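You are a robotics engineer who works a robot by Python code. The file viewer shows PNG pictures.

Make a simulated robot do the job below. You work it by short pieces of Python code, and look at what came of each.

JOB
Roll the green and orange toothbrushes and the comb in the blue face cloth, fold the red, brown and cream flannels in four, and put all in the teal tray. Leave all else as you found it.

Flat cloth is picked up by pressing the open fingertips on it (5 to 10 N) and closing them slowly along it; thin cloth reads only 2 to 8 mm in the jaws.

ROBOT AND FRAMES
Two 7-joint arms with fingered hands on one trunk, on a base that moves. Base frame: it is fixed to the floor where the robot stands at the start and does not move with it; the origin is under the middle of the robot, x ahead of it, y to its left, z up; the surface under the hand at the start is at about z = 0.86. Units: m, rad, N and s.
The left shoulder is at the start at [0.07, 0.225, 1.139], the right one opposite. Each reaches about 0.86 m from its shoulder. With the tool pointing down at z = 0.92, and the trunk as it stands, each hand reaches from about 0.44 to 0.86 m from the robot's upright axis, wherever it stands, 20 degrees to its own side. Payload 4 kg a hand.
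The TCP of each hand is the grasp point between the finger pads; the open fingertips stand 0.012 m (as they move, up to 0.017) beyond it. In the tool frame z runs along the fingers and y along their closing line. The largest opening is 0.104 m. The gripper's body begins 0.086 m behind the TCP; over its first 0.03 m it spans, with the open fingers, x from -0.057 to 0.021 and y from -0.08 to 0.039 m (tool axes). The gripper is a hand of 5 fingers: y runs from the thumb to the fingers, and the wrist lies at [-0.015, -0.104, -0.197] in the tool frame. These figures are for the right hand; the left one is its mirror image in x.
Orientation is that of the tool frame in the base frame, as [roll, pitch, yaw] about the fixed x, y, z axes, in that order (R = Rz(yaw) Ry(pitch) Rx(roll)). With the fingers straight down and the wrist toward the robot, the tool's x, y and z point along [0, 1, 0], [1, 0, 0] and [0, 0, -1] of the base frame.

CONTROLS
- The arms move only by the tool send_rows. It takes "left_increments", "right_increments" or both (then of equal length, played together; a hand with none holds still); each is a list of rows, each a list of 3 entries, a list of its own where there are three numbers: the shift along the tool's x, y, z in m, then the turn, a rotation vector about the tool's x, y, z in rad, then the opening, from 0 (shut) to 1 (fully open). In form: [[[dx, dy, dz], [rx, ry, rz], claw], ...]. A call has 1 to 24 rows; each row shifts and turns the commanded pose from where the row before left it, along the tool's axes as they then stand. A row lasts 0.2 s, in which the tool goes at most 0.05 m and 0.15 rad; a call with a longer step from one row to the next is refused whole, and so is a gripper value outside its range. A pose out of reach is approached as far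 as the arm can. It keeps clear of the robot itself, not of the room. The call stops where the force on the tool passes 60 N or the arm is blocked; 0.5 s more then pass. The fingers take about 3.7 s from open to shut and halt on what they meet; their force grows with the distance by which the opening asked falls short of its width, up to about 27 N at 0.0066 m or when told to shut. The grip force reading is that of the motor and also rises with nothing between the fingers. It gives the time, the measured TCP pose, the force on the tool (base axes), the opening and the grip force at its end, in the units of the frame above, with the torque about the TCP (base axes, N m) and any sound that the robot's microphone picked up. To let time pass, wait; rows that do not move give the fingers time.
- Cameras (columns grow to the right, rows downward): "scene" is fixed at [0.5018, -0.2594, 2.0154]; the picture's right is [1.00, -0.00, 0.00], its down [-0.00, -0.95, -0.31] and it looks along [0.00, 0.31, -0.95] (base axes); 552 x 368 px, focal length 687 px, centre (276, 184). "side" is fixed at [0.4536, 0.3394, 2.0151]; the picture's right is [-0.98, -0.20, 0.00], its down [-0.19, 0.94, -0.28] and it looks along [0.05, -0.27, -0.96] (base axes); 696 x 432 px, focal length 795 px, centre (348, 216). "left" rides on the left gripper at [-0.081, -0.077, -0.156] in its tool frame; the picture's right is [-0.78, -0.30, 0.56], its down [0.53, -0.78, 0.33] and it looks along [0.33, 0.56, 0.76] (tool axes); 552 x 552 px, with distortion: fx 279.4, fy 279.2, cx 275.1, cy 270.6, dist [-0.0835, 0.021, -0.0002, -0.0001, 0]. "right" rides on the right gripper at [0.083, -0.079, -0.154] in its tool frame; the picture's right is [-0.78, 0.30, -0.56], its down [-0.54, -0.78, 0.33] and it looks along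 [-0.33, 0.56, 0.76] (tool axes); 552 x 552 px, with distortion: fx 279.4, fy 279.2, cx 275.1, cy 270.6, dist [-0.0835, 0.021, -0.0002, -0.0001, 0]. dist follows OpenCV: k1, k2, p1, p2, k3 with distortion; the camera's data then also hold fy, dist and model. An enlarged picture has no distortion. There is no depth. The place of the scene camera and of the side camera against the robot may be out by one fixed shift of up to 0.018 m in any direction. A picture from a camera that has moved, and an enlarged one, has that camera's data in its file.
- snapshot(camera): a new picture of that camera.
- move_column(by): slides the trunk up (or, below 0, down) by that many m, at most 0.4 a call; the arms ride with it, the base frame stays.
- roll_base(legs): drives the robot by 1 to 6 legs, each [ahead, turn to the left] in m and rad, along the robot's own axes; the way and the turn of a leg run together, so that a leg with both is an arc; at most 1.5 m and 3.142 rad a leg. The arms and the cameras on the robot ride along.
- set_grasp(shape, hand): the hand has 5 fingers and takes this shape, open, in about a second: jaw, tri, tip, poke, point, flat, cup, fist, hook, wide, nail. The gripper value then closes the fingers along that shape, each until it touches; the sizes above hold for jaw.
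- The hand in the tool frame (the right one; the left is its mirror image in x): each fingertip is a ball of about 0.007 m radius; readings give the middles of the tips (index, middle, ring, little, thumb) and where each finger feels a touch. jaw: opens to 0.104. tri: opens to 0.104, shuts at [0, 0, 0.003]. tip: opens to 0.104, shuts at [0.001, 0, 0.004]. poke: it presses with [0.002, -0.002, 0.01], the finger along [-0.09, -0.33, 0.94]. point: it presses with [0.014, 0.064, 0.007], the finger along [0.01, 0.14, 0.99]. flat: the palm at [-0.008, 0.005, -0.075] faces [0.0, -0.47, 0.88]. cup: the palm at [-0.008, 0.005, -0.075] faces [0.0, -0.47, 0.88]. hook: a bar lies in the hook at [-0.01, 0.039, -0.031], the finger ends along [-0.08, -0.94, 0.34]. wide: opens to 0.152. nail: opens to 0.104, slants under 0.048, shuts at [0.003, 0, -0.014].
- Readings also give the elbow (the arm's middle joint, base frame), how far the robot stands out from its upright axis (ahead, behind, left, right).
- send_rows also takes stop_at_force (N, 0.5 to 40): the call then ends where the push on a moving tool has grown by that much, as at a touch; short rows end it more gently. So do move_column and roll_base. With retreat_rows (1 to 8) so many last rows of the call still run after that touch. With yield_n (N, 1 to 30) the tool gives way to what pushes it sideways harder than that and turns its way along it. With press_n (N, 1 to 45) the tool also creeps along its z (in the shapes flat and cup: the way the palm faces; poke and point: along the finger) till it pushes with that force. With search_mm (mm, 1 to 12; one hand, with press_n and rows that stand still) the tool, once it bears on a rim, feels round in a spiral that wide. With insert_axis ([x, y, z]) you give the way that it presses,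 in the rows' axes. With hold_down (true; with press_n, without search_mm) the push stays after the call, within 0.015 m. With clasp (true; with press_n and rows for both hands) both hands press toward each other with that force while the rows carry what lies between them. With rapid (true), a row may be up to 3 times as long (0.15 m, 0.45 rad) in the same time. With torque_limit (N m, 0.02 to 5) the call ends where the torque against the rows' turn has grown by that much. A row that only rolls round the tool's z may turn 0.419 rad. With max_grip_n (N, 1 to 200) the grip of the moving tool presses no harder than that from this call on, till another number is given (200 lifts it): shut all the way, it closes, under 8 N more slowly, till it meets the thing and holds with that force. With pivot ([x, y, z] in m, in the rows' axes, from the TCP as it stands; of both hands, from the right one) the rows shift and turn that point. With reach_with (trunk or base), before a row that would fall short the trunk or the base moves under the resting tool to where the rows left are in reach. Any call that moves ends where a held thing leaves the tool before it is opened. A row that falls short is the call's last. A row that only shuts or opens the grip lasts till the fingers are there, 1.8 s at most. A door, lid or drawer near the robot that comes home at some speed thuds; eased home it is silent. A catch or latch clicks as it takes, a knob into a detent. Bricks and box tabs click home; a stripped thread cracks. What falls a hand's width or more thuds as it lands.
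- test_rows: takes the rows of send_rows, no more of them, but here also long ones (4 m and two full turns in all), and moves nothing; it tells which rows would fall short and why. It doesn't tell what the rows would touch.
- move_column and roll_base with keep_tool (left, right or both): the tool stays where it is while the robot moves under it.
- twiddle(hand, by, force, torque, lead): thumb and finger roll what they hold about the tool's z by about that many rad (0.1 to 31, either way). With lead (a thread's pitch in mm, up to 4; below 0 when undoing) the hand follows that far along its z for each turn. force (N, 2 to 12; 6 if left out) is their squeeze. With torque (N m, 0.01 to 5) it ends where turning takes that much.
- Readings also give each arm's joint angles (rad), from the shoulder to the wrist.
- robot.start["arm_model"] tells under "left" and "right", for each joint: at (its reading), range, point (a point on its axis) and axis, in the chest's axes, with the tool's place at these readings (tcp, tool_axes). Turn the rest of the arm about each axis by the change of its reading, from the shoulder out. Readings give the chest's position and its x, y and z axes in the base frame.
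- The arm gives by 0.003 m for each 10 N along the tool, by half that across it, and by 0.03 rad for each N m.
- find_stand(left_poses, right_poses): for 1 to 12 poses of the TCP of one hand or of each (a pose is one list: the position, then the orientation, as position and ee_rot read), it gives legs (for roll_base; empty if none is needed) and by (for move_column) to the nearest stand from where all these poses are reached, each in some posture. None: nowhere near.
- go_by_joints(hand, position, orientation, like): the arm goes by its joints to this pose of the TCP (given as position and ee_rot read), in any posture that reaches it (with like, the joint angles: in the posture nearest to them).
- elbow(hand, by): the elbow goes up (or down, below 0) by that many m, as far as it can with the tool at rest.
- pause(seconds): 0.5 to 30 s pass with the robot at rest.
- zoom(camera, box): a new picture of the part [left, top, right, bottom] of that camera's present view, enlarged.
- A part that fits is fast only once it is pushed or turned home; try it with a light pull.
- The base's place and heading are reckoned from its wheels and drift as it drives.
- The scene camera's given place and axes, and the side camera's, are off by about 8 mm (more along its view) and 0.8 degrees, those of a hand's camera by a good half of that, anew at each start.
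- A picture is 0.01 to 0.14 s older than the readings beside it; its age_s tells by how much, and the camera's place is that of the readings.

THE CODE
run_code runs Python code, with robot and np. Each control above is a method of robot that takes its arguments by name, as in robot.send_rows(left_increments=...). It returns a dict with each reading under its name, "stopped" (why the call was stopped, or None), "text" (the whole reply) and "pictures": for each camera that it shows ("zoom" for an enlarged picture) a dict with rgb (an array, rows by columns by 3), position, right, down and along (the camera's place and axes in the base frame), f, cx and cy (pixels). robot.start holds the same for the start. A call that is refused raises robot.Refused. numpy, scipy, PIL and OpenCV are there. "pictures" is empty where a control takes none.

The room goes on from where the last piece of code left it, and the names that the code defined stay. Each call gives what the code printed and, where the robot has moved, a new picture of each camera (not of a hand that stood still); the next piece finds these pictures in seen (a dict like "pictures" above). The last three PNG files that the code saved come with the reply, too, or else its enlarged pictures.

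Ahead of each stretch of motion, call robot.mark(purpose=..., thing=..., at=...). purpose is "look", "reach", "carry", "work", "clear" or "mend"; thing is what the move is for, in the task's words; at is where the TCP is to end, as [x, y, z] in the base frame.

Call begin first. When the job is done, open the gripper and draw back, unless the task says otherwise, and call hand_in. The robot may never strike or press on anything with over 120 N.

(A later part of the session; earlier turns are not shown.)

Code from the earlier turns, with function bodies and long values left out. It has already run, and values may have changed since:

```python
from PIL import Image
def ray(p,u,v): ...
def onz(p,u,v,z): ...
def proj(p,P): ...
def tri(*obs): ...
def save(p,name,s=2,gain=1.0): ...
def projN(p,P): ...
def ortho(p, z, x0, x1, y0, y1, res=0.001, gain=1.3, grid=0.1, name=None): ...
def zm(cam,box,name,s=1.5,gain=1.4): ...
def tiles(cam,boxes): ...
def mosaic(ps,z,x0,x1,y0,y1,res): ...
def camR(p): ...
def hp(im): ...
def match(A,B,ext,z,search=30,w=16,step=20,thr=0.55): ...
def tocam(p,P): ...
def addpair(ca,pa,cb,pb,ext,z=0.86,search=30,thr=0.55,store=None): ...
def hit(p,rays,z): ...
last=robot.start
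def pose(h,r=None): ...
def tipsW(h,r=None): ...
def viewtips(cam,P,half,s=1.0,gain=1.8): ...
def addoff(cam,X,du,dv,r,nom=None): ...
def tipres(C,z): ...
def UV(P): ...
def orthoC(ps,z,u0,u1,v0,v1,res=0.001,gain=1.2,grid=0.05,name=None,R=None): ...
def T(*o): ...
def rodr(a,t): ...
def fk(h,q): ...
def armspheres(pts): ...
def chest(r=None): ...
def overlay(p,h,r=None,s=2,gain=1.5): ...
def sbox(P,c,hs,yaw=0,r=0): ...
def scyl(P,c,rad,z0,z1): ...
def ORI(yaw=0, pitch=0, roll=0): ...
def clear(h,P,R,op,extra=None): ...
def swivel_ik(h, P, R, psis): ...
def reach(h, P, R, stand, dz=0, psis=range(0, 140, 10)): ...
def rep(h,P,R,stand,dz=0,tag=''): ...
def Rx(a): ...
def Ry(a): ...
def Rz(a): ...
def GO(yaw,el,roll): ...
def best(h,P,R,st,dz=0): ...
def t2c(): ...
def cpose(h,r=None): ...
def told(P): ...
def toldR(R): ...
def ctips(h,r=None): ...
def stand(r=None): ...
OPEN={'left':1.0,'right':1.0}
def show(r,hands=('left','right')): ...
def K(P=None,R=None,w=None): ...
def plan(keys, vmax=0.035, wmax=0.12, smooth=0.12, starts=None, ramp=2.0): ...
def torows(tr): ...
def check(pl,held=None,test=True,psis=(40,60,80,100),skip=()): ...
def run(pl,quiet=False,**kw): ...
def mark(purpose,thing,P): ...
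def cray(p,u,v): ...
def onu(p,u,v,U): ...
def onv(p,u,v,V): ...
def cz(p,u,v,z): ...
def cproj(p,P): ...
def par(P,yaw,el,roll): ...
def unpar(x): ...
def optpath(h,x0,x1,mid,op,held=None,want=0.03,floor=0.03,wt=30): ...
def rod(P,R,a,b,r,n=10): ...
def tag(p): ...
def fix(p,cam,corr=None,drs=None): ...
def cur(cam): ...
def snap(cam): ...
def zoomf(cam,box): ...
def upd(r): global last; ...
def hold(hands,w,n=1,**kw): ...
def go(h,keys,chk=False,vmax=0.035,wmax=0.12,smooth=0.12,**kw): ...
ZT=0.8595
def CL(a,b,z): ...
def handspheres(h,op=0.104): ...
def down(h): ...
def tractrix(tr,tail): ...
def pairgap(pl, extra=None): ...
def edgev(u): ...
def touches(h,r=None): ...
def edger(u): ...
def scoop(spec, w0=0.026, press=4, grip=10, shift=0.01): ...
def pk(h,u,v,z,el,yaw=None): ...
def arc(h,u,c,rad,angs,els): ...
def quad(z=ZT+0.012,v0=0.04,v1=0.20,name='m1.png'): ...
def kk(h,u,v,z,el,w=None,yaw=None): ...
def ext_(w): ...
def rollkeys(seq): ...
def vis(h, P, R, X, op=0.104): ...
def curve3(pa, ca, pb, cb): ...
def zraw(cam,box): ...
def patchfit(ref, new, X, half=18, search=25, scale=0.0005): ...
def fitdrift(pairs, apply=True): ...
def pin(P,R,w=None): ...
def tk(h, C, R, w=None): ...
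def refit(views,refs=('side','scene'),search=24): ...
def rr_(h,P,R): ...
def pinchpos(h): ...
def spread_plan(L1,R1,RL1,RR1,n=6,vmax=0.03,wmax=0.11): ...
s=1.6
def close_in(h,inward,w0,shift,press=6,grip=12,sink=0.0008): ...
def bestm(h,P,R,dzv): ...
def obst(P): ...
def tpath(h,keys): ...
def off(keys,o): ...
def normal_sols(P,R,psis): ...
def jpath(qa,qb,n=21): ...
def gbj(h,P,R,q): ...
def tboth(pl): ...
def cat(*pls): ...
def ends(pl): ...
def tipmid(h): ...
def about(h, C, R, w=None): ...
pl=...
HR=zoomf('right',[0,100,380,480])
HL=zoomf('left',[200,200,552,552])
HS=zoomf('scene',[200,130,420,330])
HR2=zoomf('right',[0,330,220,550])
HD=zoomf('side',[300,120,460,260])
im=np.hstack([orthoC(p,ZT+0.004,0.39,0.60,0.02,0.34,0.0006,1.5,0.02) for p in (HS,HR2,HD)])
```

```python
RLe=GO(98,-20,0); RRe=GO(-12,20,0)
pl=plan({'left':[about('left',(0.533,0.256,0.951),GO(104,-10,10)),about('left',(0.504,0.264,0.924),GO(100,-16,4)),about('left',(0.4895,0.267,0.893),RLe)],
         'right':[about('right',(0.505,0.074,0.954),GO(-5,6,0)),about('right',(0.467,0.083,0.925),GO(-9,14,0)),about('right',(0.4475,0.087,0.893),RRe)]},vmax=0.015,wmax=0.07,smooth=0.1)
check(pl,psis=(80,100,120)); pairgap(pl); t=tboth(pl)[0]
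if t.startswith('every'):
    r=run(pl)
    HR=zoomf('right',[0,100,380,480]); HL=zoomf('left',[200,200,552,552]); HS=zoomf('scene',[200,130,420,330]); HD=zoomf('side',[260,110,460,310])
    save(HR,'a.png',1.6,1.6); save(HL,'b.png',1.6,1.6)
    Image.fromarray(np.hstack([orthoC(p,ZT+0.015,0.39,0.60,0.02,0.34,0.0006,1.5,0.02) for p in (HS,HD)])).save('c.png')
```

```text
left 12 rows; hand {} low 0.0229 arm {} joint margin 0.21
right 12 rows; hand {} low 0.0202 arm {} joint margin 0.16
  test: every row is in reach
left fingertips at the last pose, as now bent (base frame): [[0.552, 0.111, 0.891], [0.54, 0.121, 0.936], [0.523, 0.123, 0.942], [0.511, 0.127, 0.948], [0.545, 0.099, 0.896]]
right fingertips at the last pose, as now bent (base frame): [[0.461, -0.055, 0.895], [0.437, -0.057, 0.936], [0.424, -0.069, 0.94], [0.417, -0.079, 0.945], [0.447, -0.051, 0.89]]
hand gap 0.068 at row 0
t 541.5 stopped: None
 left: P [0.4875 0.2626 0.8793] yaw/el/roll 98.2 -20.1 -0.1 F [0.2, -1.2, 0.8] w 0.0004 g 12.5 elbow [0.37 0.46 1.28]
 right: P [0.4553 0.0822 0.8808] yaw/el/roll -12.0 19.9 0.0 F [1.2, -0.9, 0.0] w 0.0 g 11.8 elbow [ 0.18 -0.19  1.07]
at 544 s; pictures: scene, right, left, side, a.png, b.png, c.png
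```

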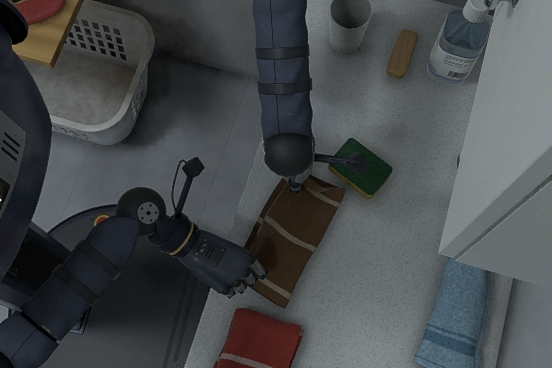

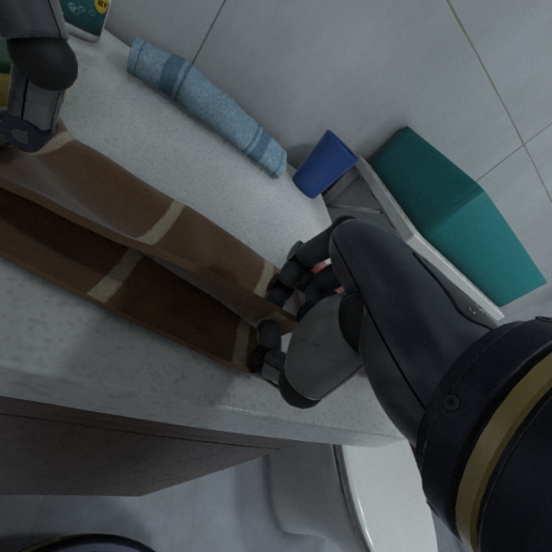

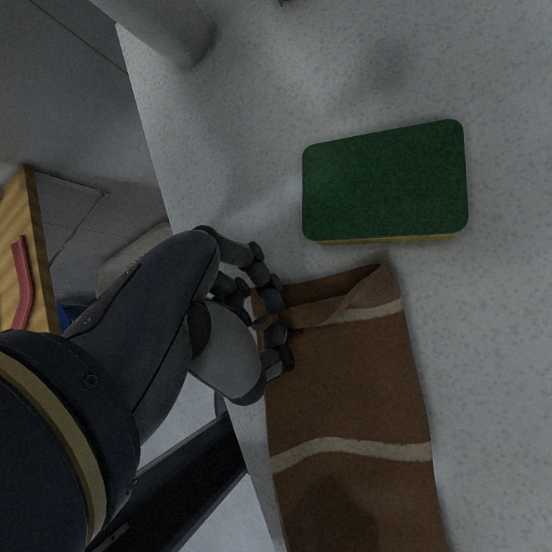

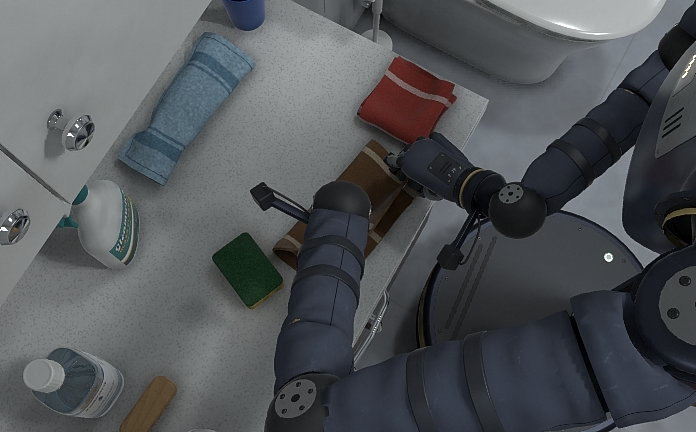

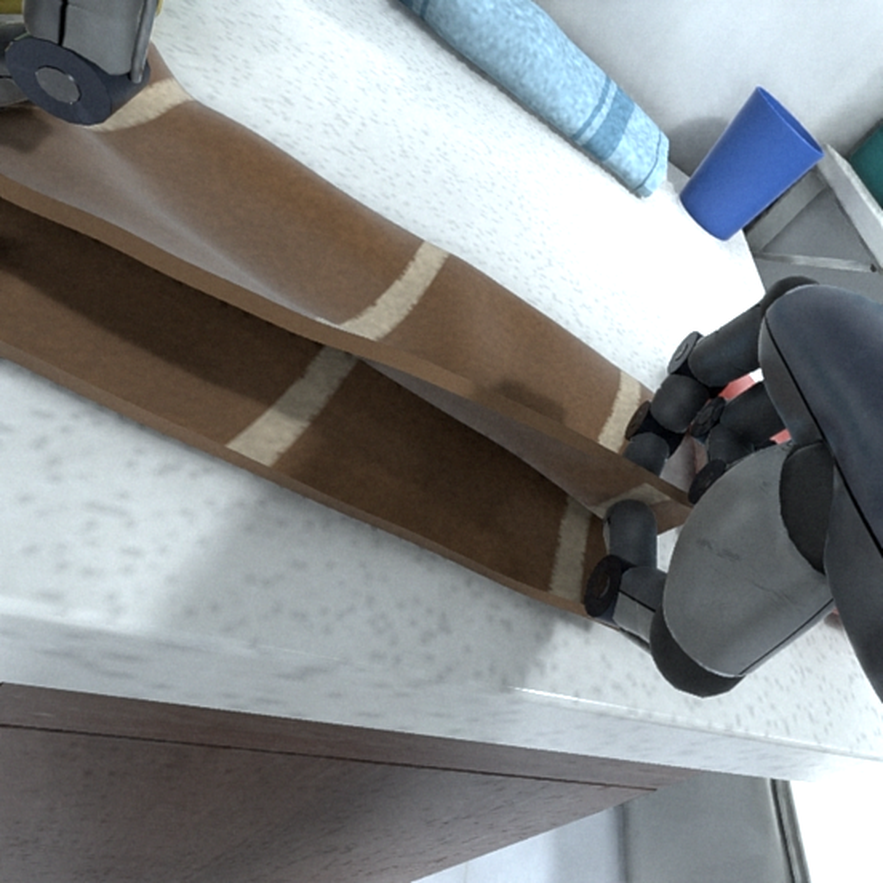

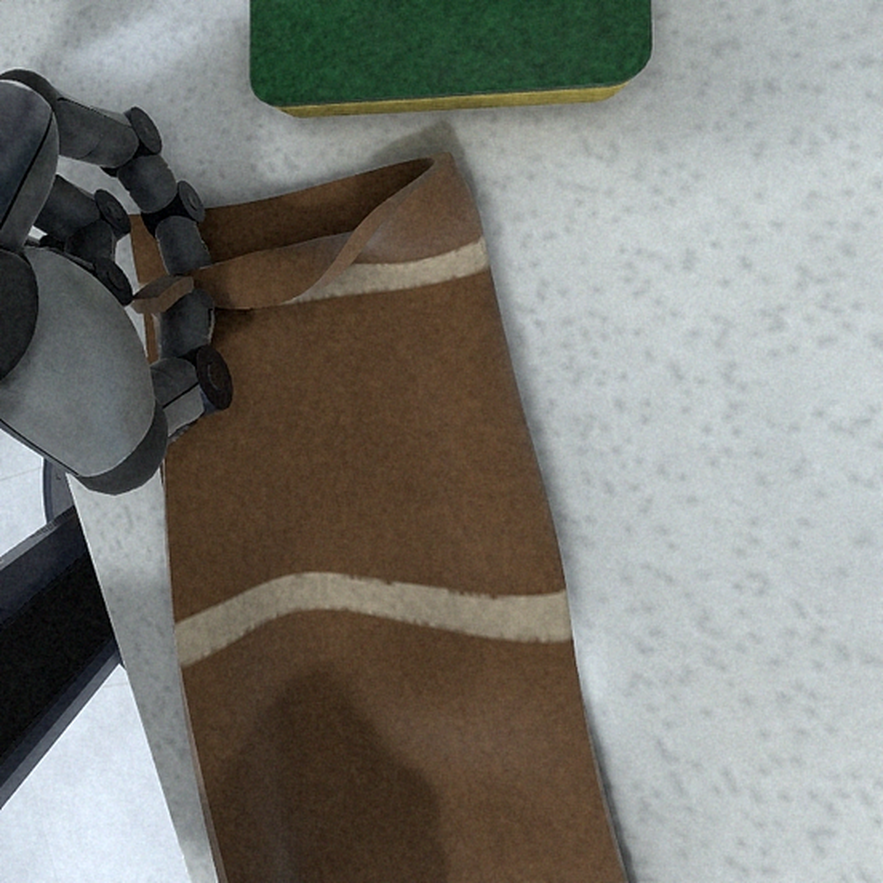

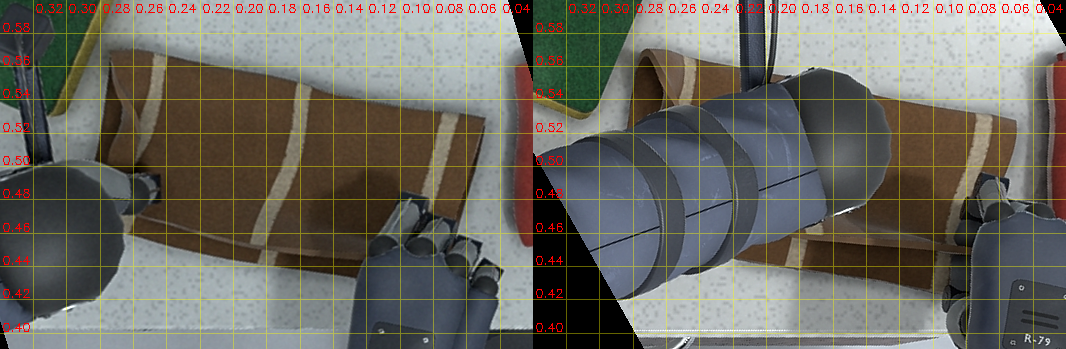

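```python
Et,e=T((HR,345/s,333/s),(HL,178/s,643/s)); print('top edge mid',Et,e)
Fm,e=T((HR,436/s,249/s),(HL,568/s,616/s)); print('fold mid',Fm,e)
print('low edge mid',cz(HR,249/s,456/s,ZT+0.004))
c=curve3(HL,[(x/s,y/s) for x,y in [(230,615),(290,593),(350,594),(420,606),(500,618)]],HR,[(x/s,y/s) for x,y in [(345,330),(365,328),(385,315),(405,292),(420,270),(436,249)]]); print(c)
```

```text
top edge mid [0.4549 0.1776 0.9007] [0.0014, 0.0014]
fold mid [0.5476 0.1573 0.8721] [0.0001, 0.0001]
low edge mid [0.4421 0.1822 0.8635]
[[0.4668 0.1773 0.8903 0.0031]
 [0.4803 0.1756 0.8779 0.0013]
 [0.494  0.1695 0.8695 0.    ]
 [0.5121 0.1636 0.8695 0.    ]
 [0.5321 0.1599 0.8736 0.    ]]
at 544 s; pictures: none, as the robot has not moved
```

```python
n_=np.array([0.976,-0.218,0]); t_=np.array([0.218,0.976,0])
Eend=np.array([0.505,0.287,0])
def f2keys(h,yaw,sg,yaw2=None):
    yaw2=yaw if yaw2 is None else yaw2
    P0=Eend-0.016*t_+[0,0,0.8562]
    return [K(P0+[0,0,0.05],GO(yaw,sg*6,0)),K(P0,GO(yaw,sg*6,0)),K(P0-0.06*t_+[0,0,0.06],GO((yaw+yaw2)/2,0,0)),K(P0-0.13*t_+[0,0,0.06],GO(yaw2,-sg*10,0)),K(P0-0.175*t_+[0,0,0.03],GO(yaw2,-sg*20,0)),K(P0-0.21*t_+[0,0,0.035],GO(yaw2,-sg*20,0))]
for h,yaw,sg,y2 in [('left',77,-1,77),('left',77,-1,62),('left',-100,1,-100),('left',-90,1,-95),('right',77,-1,77),('right',65,-1,77)]:
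    ks=f2keys(h,yaw,sg,y2); P,R=cpose(h)
    pre=[K(P+[0,0,0.06],R)]+([K(P+[0.03,0,0.07],GO(0,0,0))] if yaw<0 else [])
    d,lo=clear(h,ks[1][0],ks[1][1],0.04,None)
    print(h,yaw,y2,tpath(h,pre+ks)[1][:130],{k:round(v,3) for k,v in d.items() if v<0.03})
```

```text
left 77 77 every row is in reach {'sponge': 0.003, 'vanity': 0.02}
left 77 62 every row is in reach {'sponge': 0.003, 'vanity': 0.02}
left -100 -100 every row is in reach {'sponge': 0.007, 'vanity': 0.021}
left -90 -95 every row is in reach {'sponge': 0.014, 'vanity': 0.021}
right 77 77 right hand would fall short: row 10, 11, 12, 13 (row 10: the arm would meet the other arm; short by 0.006 m and 0.052 rad; another {'sponge': -0.006, 'vanity': 0.02}
right 65 77 right hand would fall short: row 9, 10, 11, 12 (row 9: the arm would meet the other arm; short by 0.005 m and 0.035 rad; another p {'sponge': -0.005, 'vanity': 0.02}
at 549 s; pictures: scene, side
```

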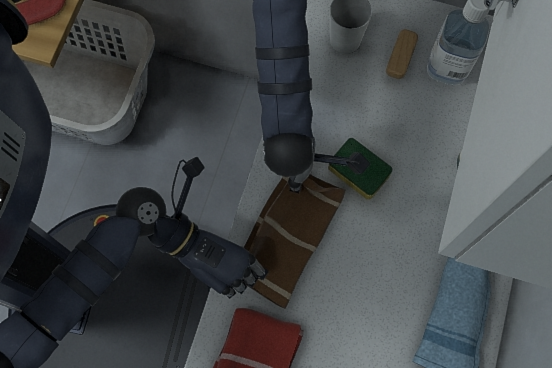

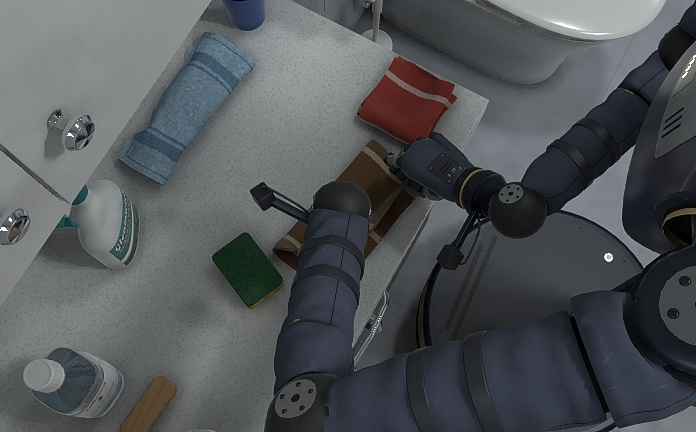

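```python
def release(spec,n=6):
    # spec: {hand:(outward,opening,drop)}; the hand strokes outward as the fingers part
    out={}
    for h,(o,w,drop) in spec.items():
        P,R=cpose(h); tr=[(P,R,OPEN[h]),(P-[0,0,drop/2],R,OPEN[h]),(P-[0,0,drop],R,OPEN[h])]
        for i in range(1,n+1): tr.append((P-[0,0,drop]+np.array(o)*(w/2-0.001)*i/n,R,w/0.104))
        out[h]=tr
    return out
p1=release({'left':((-0.05,1,0),0.04,0.005),'right':(-n_,0.03,0.005)})
Pl,Pr=p1['left'][-1][0],p1['right'][-1][0]
p2=plan({'left':[K(Pl+[-0.002,0.028,0.002],RLe),K(Pl+[0,0.032,0.035],GO(94,-12,0)),K((0.497,0.280,0.915),GO(86,-6,0))],
         'right':[K(Pr-0.017*n_+[0,0,0.003],RRe),K(Pr-0.02*n_+[0,-0.005,0.06],GO(-8,8,5)),K((0.47,-0.10,0.99),GO(0,-5,25))]},vmax=0.024,wmax=0.1,smooth=0.08,starts=ends(p1),ramp=1.5)
pl=cat(p1,p2); check(pl,psis=(60,80,100)); pairgap(pl); t=tboth(pl)[0]
if t.startswith('every'):
    mark('clear','brown flannel',pl['left'][-1][0])
    r=run(pl)
    HR=zoomf('right',[0,100,300,400]); HL=zoomf('left',[220,220,460,460]); HS=zoomf('scene',[200,130,420,330]); HD=zoomf('side',[260,110,460,310])
    save(HR,'a.png',1.6,1.6); save(HL,'b.png',1.6,1.6)
    Image.fromarray(np.hstack([orthoC(p,ZT+0.009,0.39,0.60,0.02,0.34,0.0006,1.5,0.02) for p in (HS,HD)])).save('c.png')
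```

```text
left 22 rows; hand {} low 0.0092 arm {} joint margin 0.25
right 22 rows; hand {} low 0.0113 arm {} joint margin 0.12
  test: every row is in reach
left fingertips at the last pose, as now bent (base frame): [[0.568, 0.12, 0.928], [0.553, 0.123, 0.974], [0.537, 0.127, 0.98], [0.526, 0.132, 0.986], [0.558, 0.109, 0.931]]
right fingertips at the last pose, as now bent (base frame): [[0.423, -0.241, 1.004], [0.411, -0.27, 1.04], [0.403, -0.286, 1.038], [0.399, -0.299, 1.038], [0.408, -0.239, 1.004]]
hand gap 0.085 at row 0
t 557.3 stopped: None
 left: P [0.4968 0.2798 0.9145] yaw/el/roll 85.8 -6.0 0.3 F [-1.3, -0.4, -0.6] w 0.0407 g 0.1 elbow [0.39 0.44 1.29]
 right: P [ 0.4707 -0.1002  0.9901] yaw/el/roll 0.3 -4.7 24.9 F [0.7, 0.7, -0.4] w 0.0308 g 0.0 elbow [ 0.19 -0.44  1.18]
at 557 s; pictures: scene, right, left, side, a.png, b.png, c.png
```

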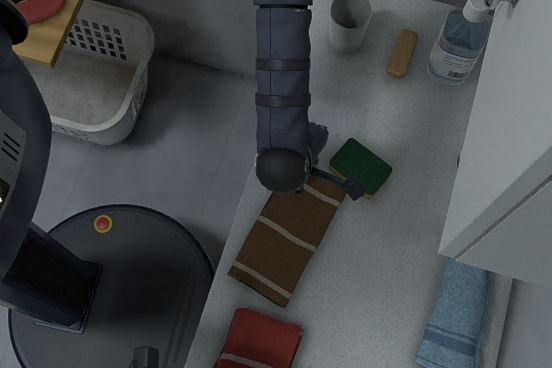

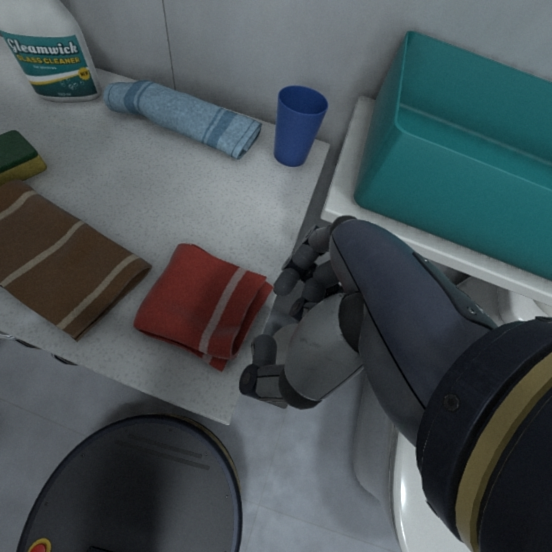

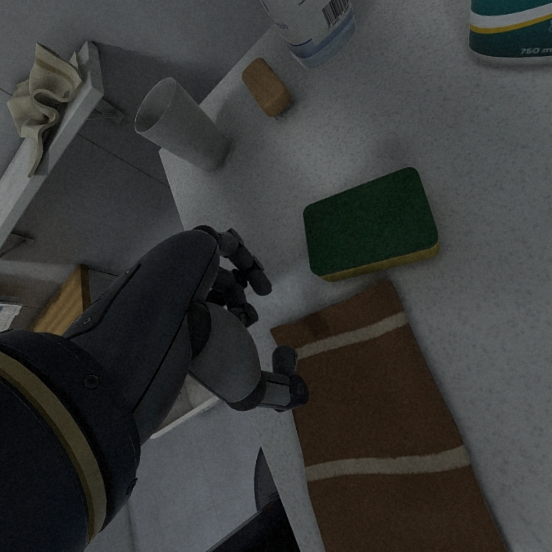

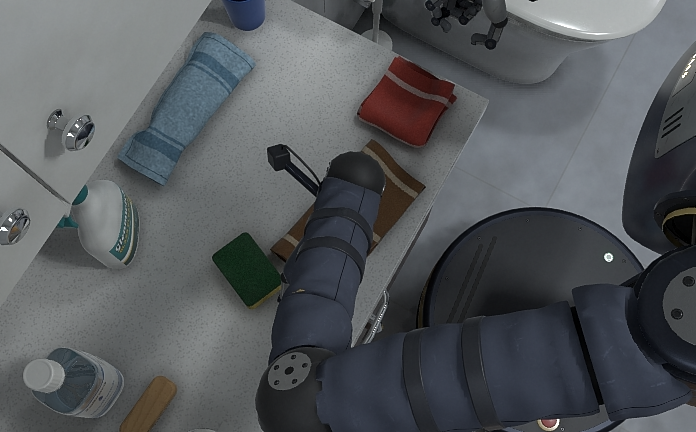

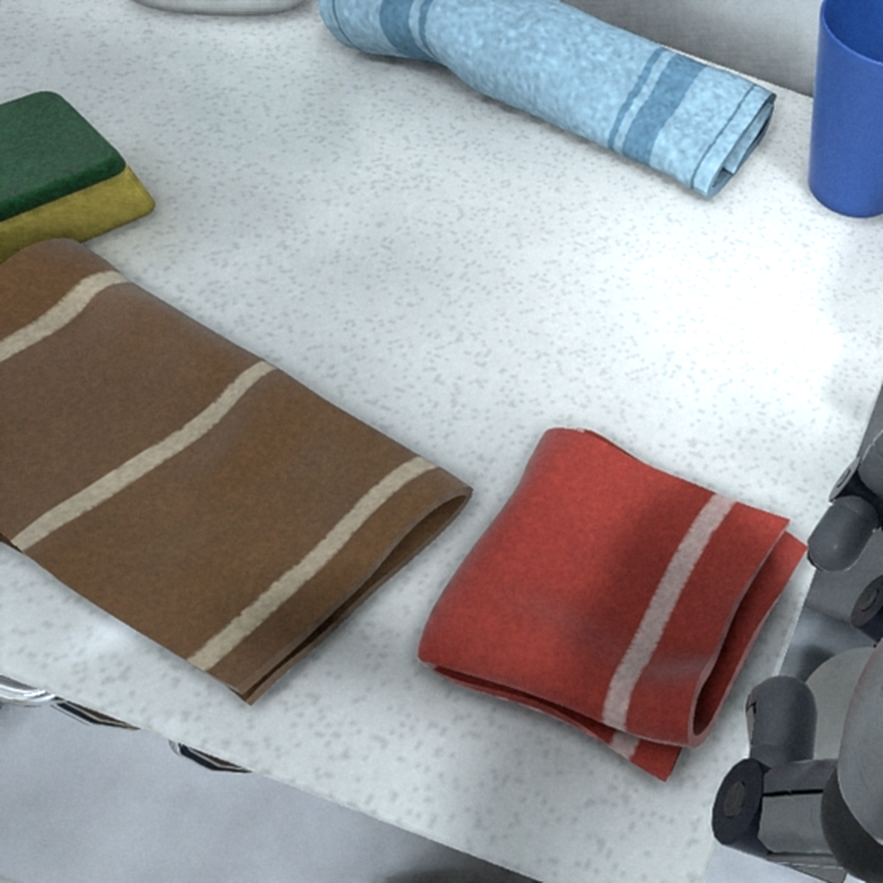

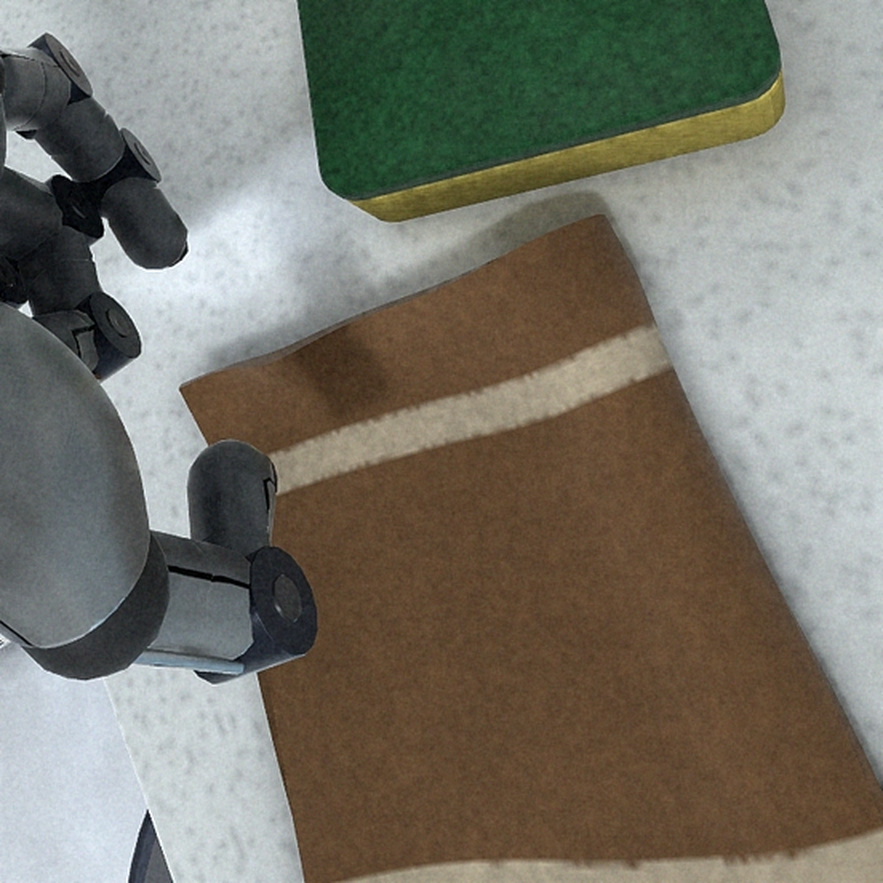

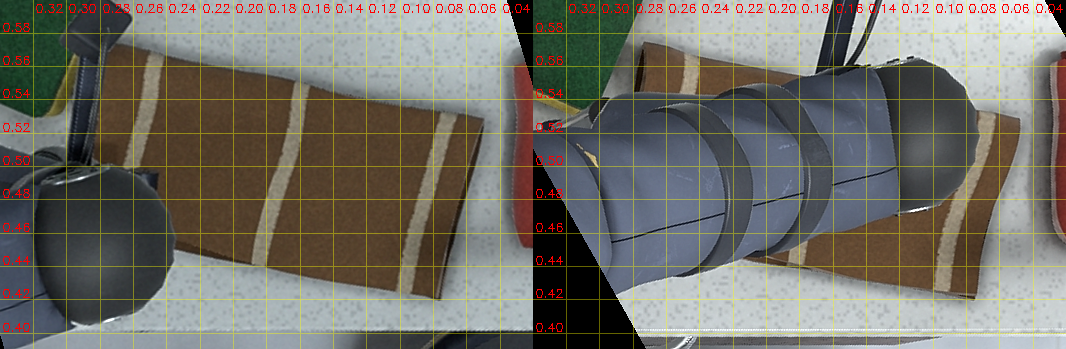

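```python
for x,y in [(180,387),(280,352),(340,325),(400,300),(470,270),(600,214)]: print(cz(HL,x/s,y/s,ZT+0.009))
print('sponge',cz(HL,325/s,190/s,ZT+0.03),cz(HL,360/s,198/s,ZT+0.03),cz(HL,300/s,10/s,ZT+0.03),cz(HL,390/s,220/s,ZT))
print('right end',cz(HR,252/s,703/s,ZT+0.001),cz(HR,380/s,590/s,ZT+0.001),cz(HR,470/s,490/s,ZT+0.01))
for yaw in (80,86,92):
  for u in (0.497,0.502,0.507):
    R=GO(yaw,-6,0); E=np.array([u,0.2885-0.27*(u-0.5),0]); y=np.array([np.cos(np.radians(yaw)),np.sin(np.radians(yaw)),0]); P=E-0.0155*y+[0,0,0.856]
    print(yaw,u,round(clear('left',P,R,0.04,None)[0]['sponge'],4),end=' | ')
  print()
```

```text
[0.4622 0.2994 0.8685]
[0.492  0.2916 0.8685]
[0.5092 0.2885 0.8685]
[0.5253 0.2852 0.8685]
[0.543  0.2817 0.8685]
[0.5732 0.2759 0.8685]
sponge [0.5285 0.31   0.8895] [0.5345 0.3031 0.8895] [0.5469 0.3542 0.8895] [0.5318 0.3071 0.8595]
right end [0.4203 0.0785 0.8605] [0.4758 0.062  0.8605] [0.527  0.0492 0.8695]
80 0.497 0.0131 | 80 0.502 0.008 | 80 0.507 0.003 | 
86 0.497 0.0153 | 86 0.502 0.0106 | 86 0.507 0.0059 | 
92 0.497 0.0166 | 92 0.502 0.0119 | 92 0.507 0.0074 |
at 557 s; pictures: none, as the robot has not moved
```

```python
Rs=GO(84,-5,0); yv=np.array([np.cos(np.radians(84)),np.sin(np.radians(84)),0]); Ps=np.array([0.4985,0.273,0.8562])
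mark('reach','brown flannel',Ps)
pl=plan({'left':[K(Ps+[0,0.002,0.03],Rs,0.04),K(Ps+[0,0,0.009],Rs,0.04)]},vmax=0.02,smooth=0.05); check(pl,test=False)
r=run(pl,quiet=True)
pl=plan({'left':[K(Ps,Rs)]},vmax=0.006); r=run(pl,stop_at_force=7)
r=hold('left',0.04,4,press_n=6,hold_down=True)
print([l for l in r['text'].split('\n') if 'left_touch' in l]); print(ctips('left')[[0,4]])
ZL_=zoomf('left',[200,220,380,400]); save(ZL_,'a.png',1.6,1.7)
ZD_=zoomf('side',[260,190,380,310]); save(ZD_,'b.png',1.3,1.4)
```

```text
left 5 rows; hand {'sponge': (0.012, 4)} low 0.0092 arm {} joint margin 0.25
t 559.7 stopped: None
 left: P [0.499  0.2725 0.8573] yaw/el/roll 84.3 -5.2 -0.1 F [-0.5, 1.5, 4.3] w 0.0407 g 0.1 elbow [0.38 0.42 1.25]
t 560.7 stopped: None
 left: P [0.4989 0.273  0.8566] yaw/el/roll 84.3 -5.3 -0.2 F [-0.7, 1.0, 5.0] w 0.0403 g 0.0 elbow [0.38 0.42 1.25]
[]
[[0.5027 0.3015 0.8681]
 [0.4971 0.2466 0.8745]]
at 561 s; pictures: scene, left, side, a.png, b.png
```

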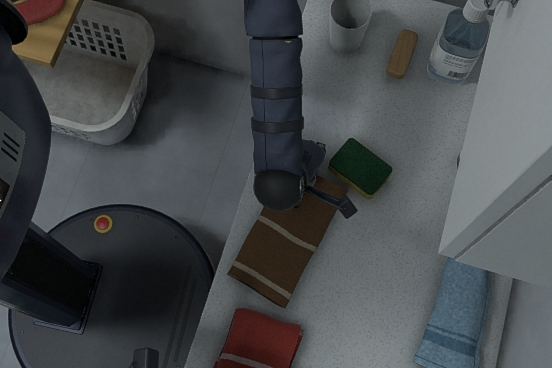

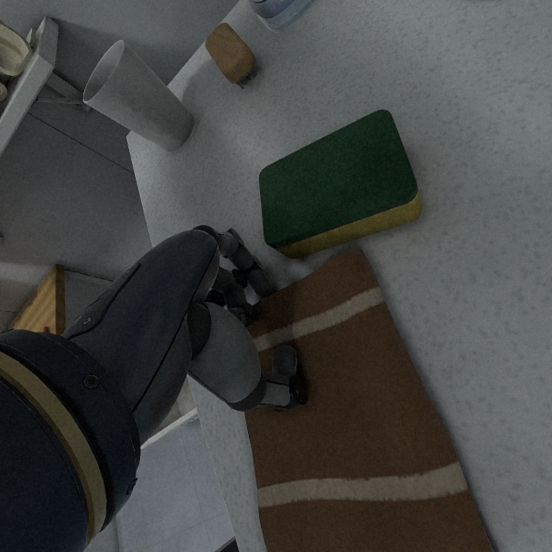

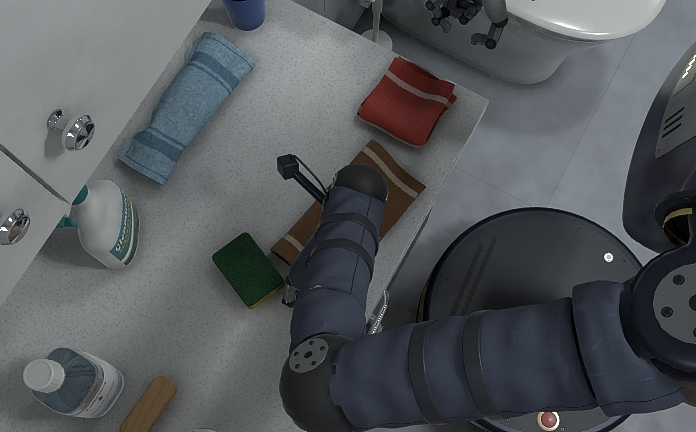

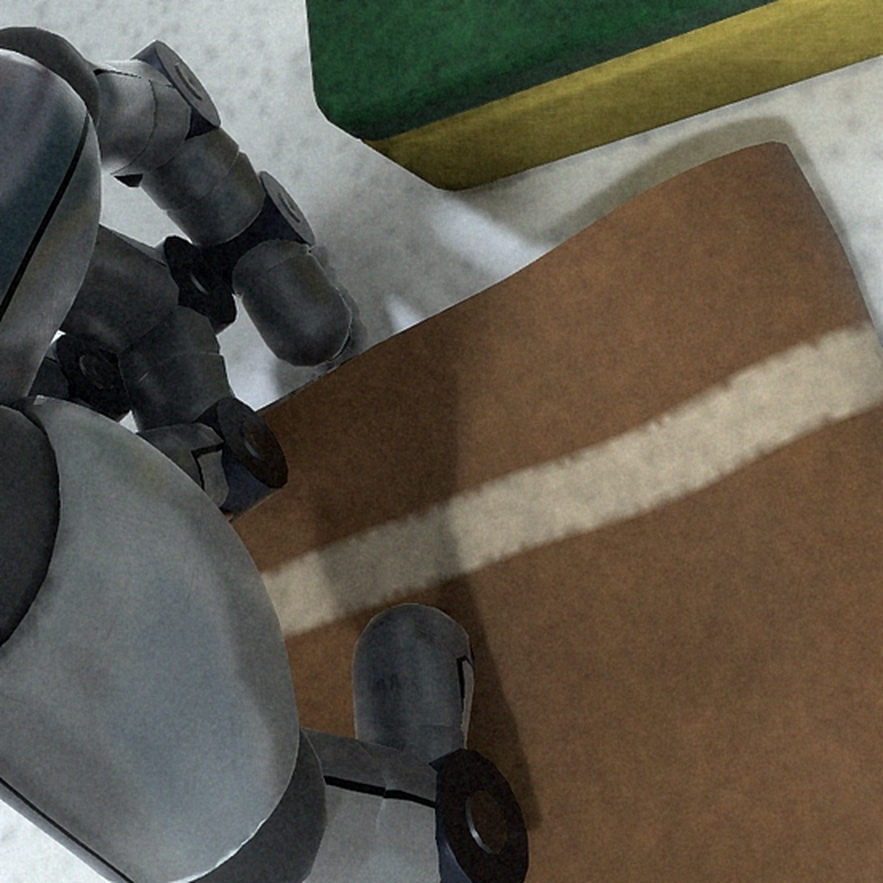

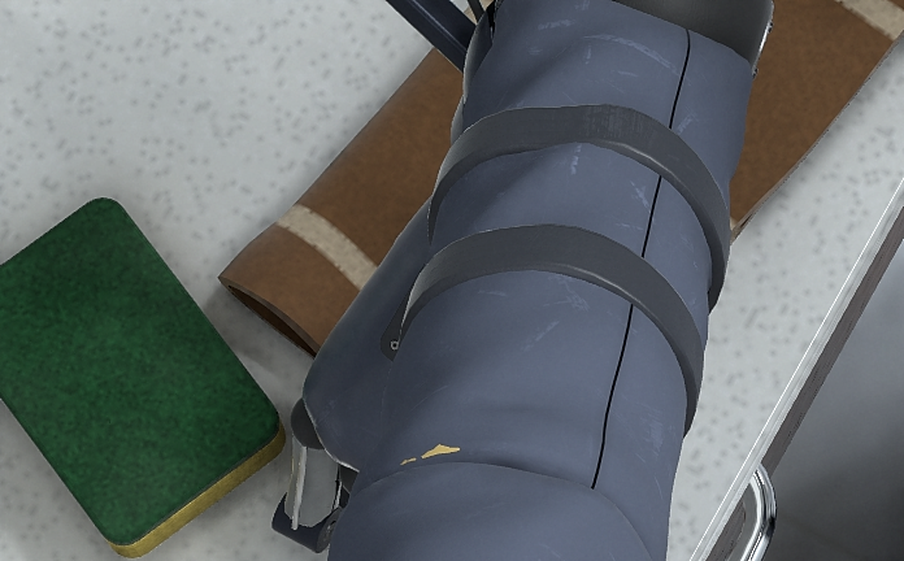

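```python
r=close_in('left',-yv,0.04,0.015,press=7,grip=12,sink=0.001)
print([l for l in r['text'].split('\n') if 'left_touch' in l or 'left_fingertips' in l])
ZL_=zoomf('left',[200,220,380,400]); save(ZL_,'a.png',1.6,1.7)
ZD_=zoomf('side',[260,190,380,310]); save(ZD_,'b.png',1.3,1.4)
```

```text
t 563.4 stopped: None
 left: P [0.4974 0.258  0.8551] yaw/el/roll 84.5 -5.1 -0.2 F [0.6, 2.5, 7.3] w 0.008 g 12.1 elbow [0.38 0.41 1.24]
['left_fingertips: [[-0.0036, 0.0094, -0.0154], [0.009, -0.0018, -0.0593], [0.0248, -0.0039, -0.0656], [0.0371, -0.0047, -0.0709], [-0.0018, -0.0089, -0.0167]]']
at 563 s; pictures: scene, left, side, a.png, b.png
```

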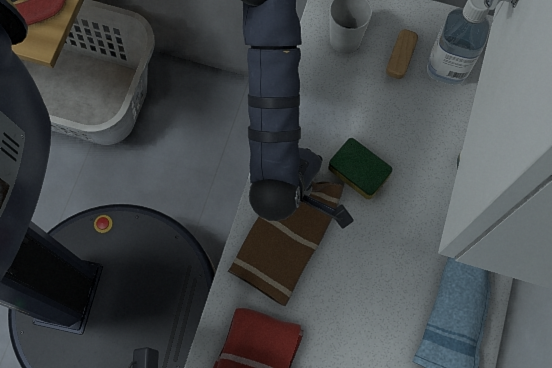

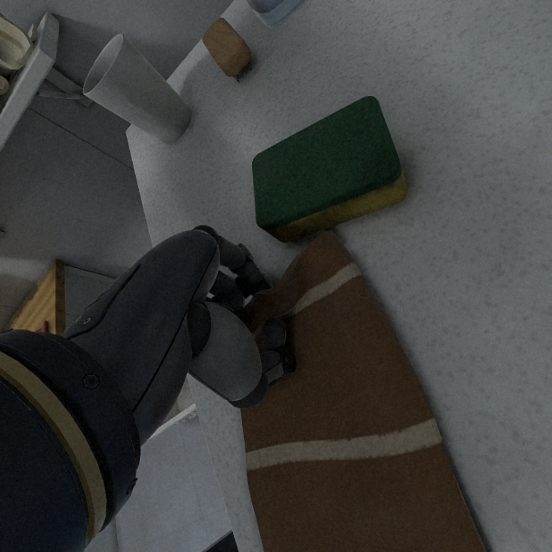

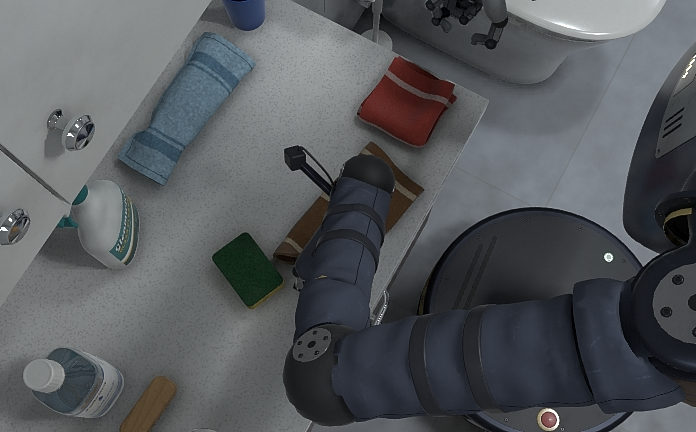

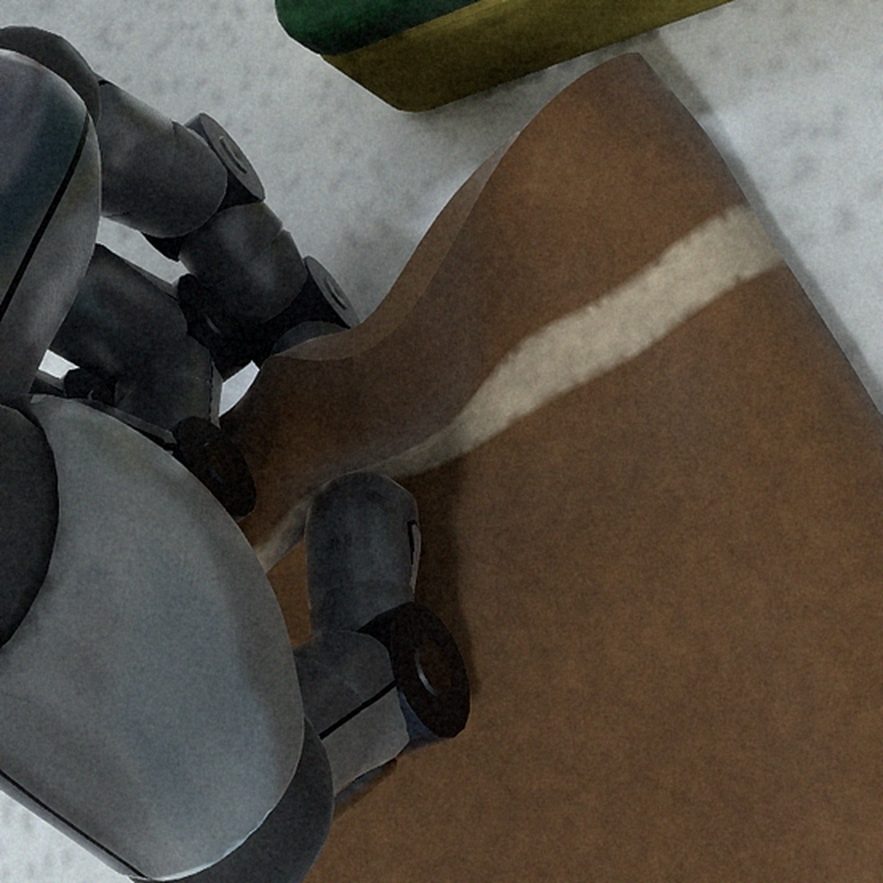

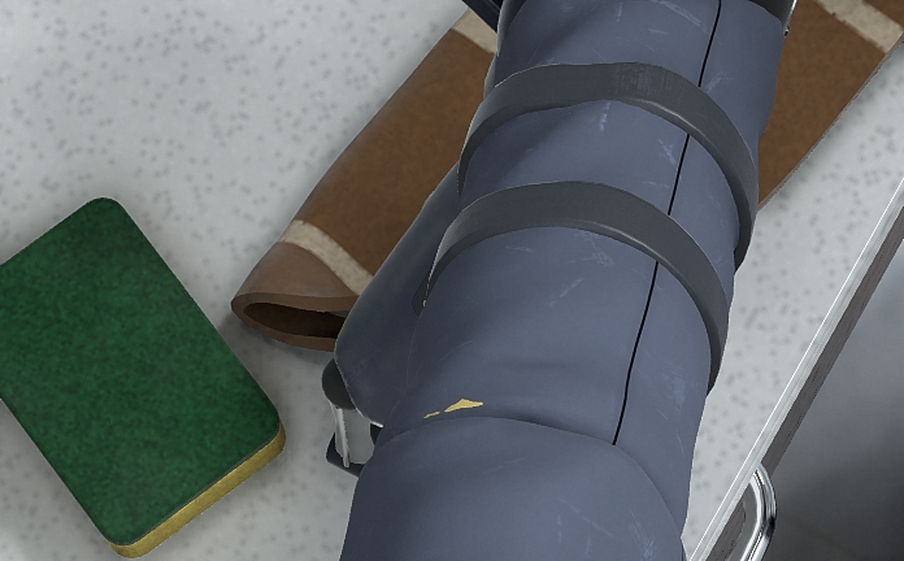

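```python
kl=[about('left',(0.498,0.249,0.896),GO(83,-4,0)),about('left',(0.491,0.22,0.924),GO(81,0,0)),about('left',(0.483,0.18,0.935),GO(79,6,0)),about('left',(0.475,0.143,0.925),GO(77,12,0))]
ke=[about('left',(0.4675,0.11,0.897),GO(77,20,0)),about('left',(0.46,0.07,0.90),GO(77,20,0)),about('left',(0.46,0.07,0.95),GO(77,10,0))]
print(tpath('left',kl+ke)); pairgap(plan({'left':kl+ke}))
pl=plan({'left':kl},vmax=0.016,wmax=0.08,smooth=0.1); check(pl,psis=(80,100))
```

```text
(7, 'every row is in reach')
hand gap 0.008 at row 8
left 12 rows; hand {'sponge': (0.01, 0), 'vanity': (0.021, 0)} low 0.0009 arm {} joint margin -0.02
  test: every row is in reach
left fingertips at the last pose, as now bent (base frame): [[0.503, -0.001, 0.924], [0.481, -0.012, 0.964], [0.465, -0.007, 0.971], [0.454, -0.002, 0.975], [0.491, -0.016, 0.922]]
at 563 s; pictures: scene, side
```

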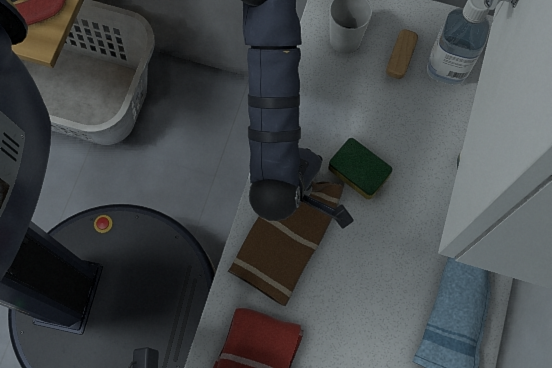

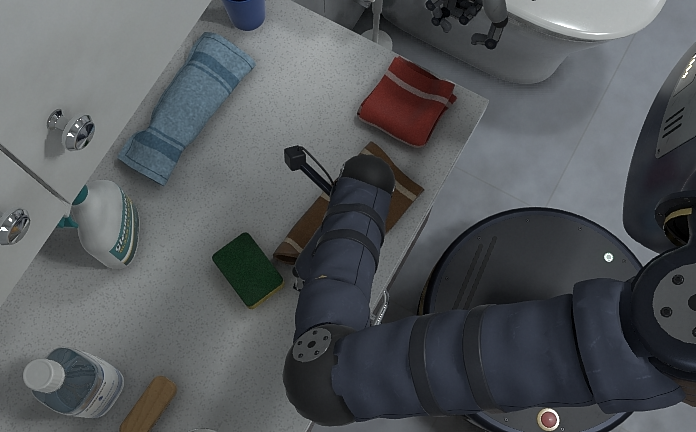

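```python
kl=[about('left',(0.498,0.249,0.896),GO(83,-4,0)),about('left',(0.491,0.22,0.924),GO(80,0,0)),about('left',(0.483,0.18,0.935),GO(77,5,0)),about('left',(0.475,0.143,0.925),GO(74,10,0))]
Pr,_=cpose('right'); kr=[K(Pr+(np.array([0.48,-0.195,1.0])-Pr)*f,GO(0,-5,25+12*f)) for f in (0.25,0.5,0.78,1)]
pl=plan({'left':kl,'right':kr},vmax=0.016,wmax=0.08,smooth=0.1); check(pl,psis=(80,100),test=False); t=tboth(pl)[0]; print(t)
pairgap({'left':[(*ke[2][:2],0.3)],'right':[pl['right'][-1]]})
if t.startswith('every'):
    mark('work','brown flannel',pl['left'][-1][0])
    r=run(pl); print(last['left_joint angles'])
    HR=zoomf('right',[0,150,250,400]); HL=zoomf('left',[170,180,500,510]); HS=zoomf('scene',[200,170,380,330])
    save(HR,'a.png',1.6,1.6); save(HL,'b.png',1.6,1.6); save(HS,'c.png',1.6,1.4)
```

```text
left 12 rows; hand {'sponge': (0.01, 0), 'vanity': (0.021, 0)} low 0.0009 arm {} joint margin 0.01
right 12 rows; hand {} low 0.1342 arm {} joint margin 0.24
every row is in reach
hand gap 0.126 at row 0
t 566.2 stopped: None
 left: P [0.472  0.1451 0.9068] yaw/el/roll 73.6 9.8 0.1 F [0.8, 0.5, -0.4] w 0.0042 g 12.4 elbow [0.42 0.29 1.23]
 right: P [ 0.4801 -0.1943  0.9999] yaw/el/roll 0.1 -5.2 36.5 F [1.6, 0.1, -1.6] w 0.0308 g 0.0 elbow [ 0.19 -0.51  1.3 ]
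[1.038, 0.117, -2.018, 1.573, 0.805, -1.93, 2.92]
at 566 s; pictures: scene, right, left, side, a.png, b.png, c.png
```

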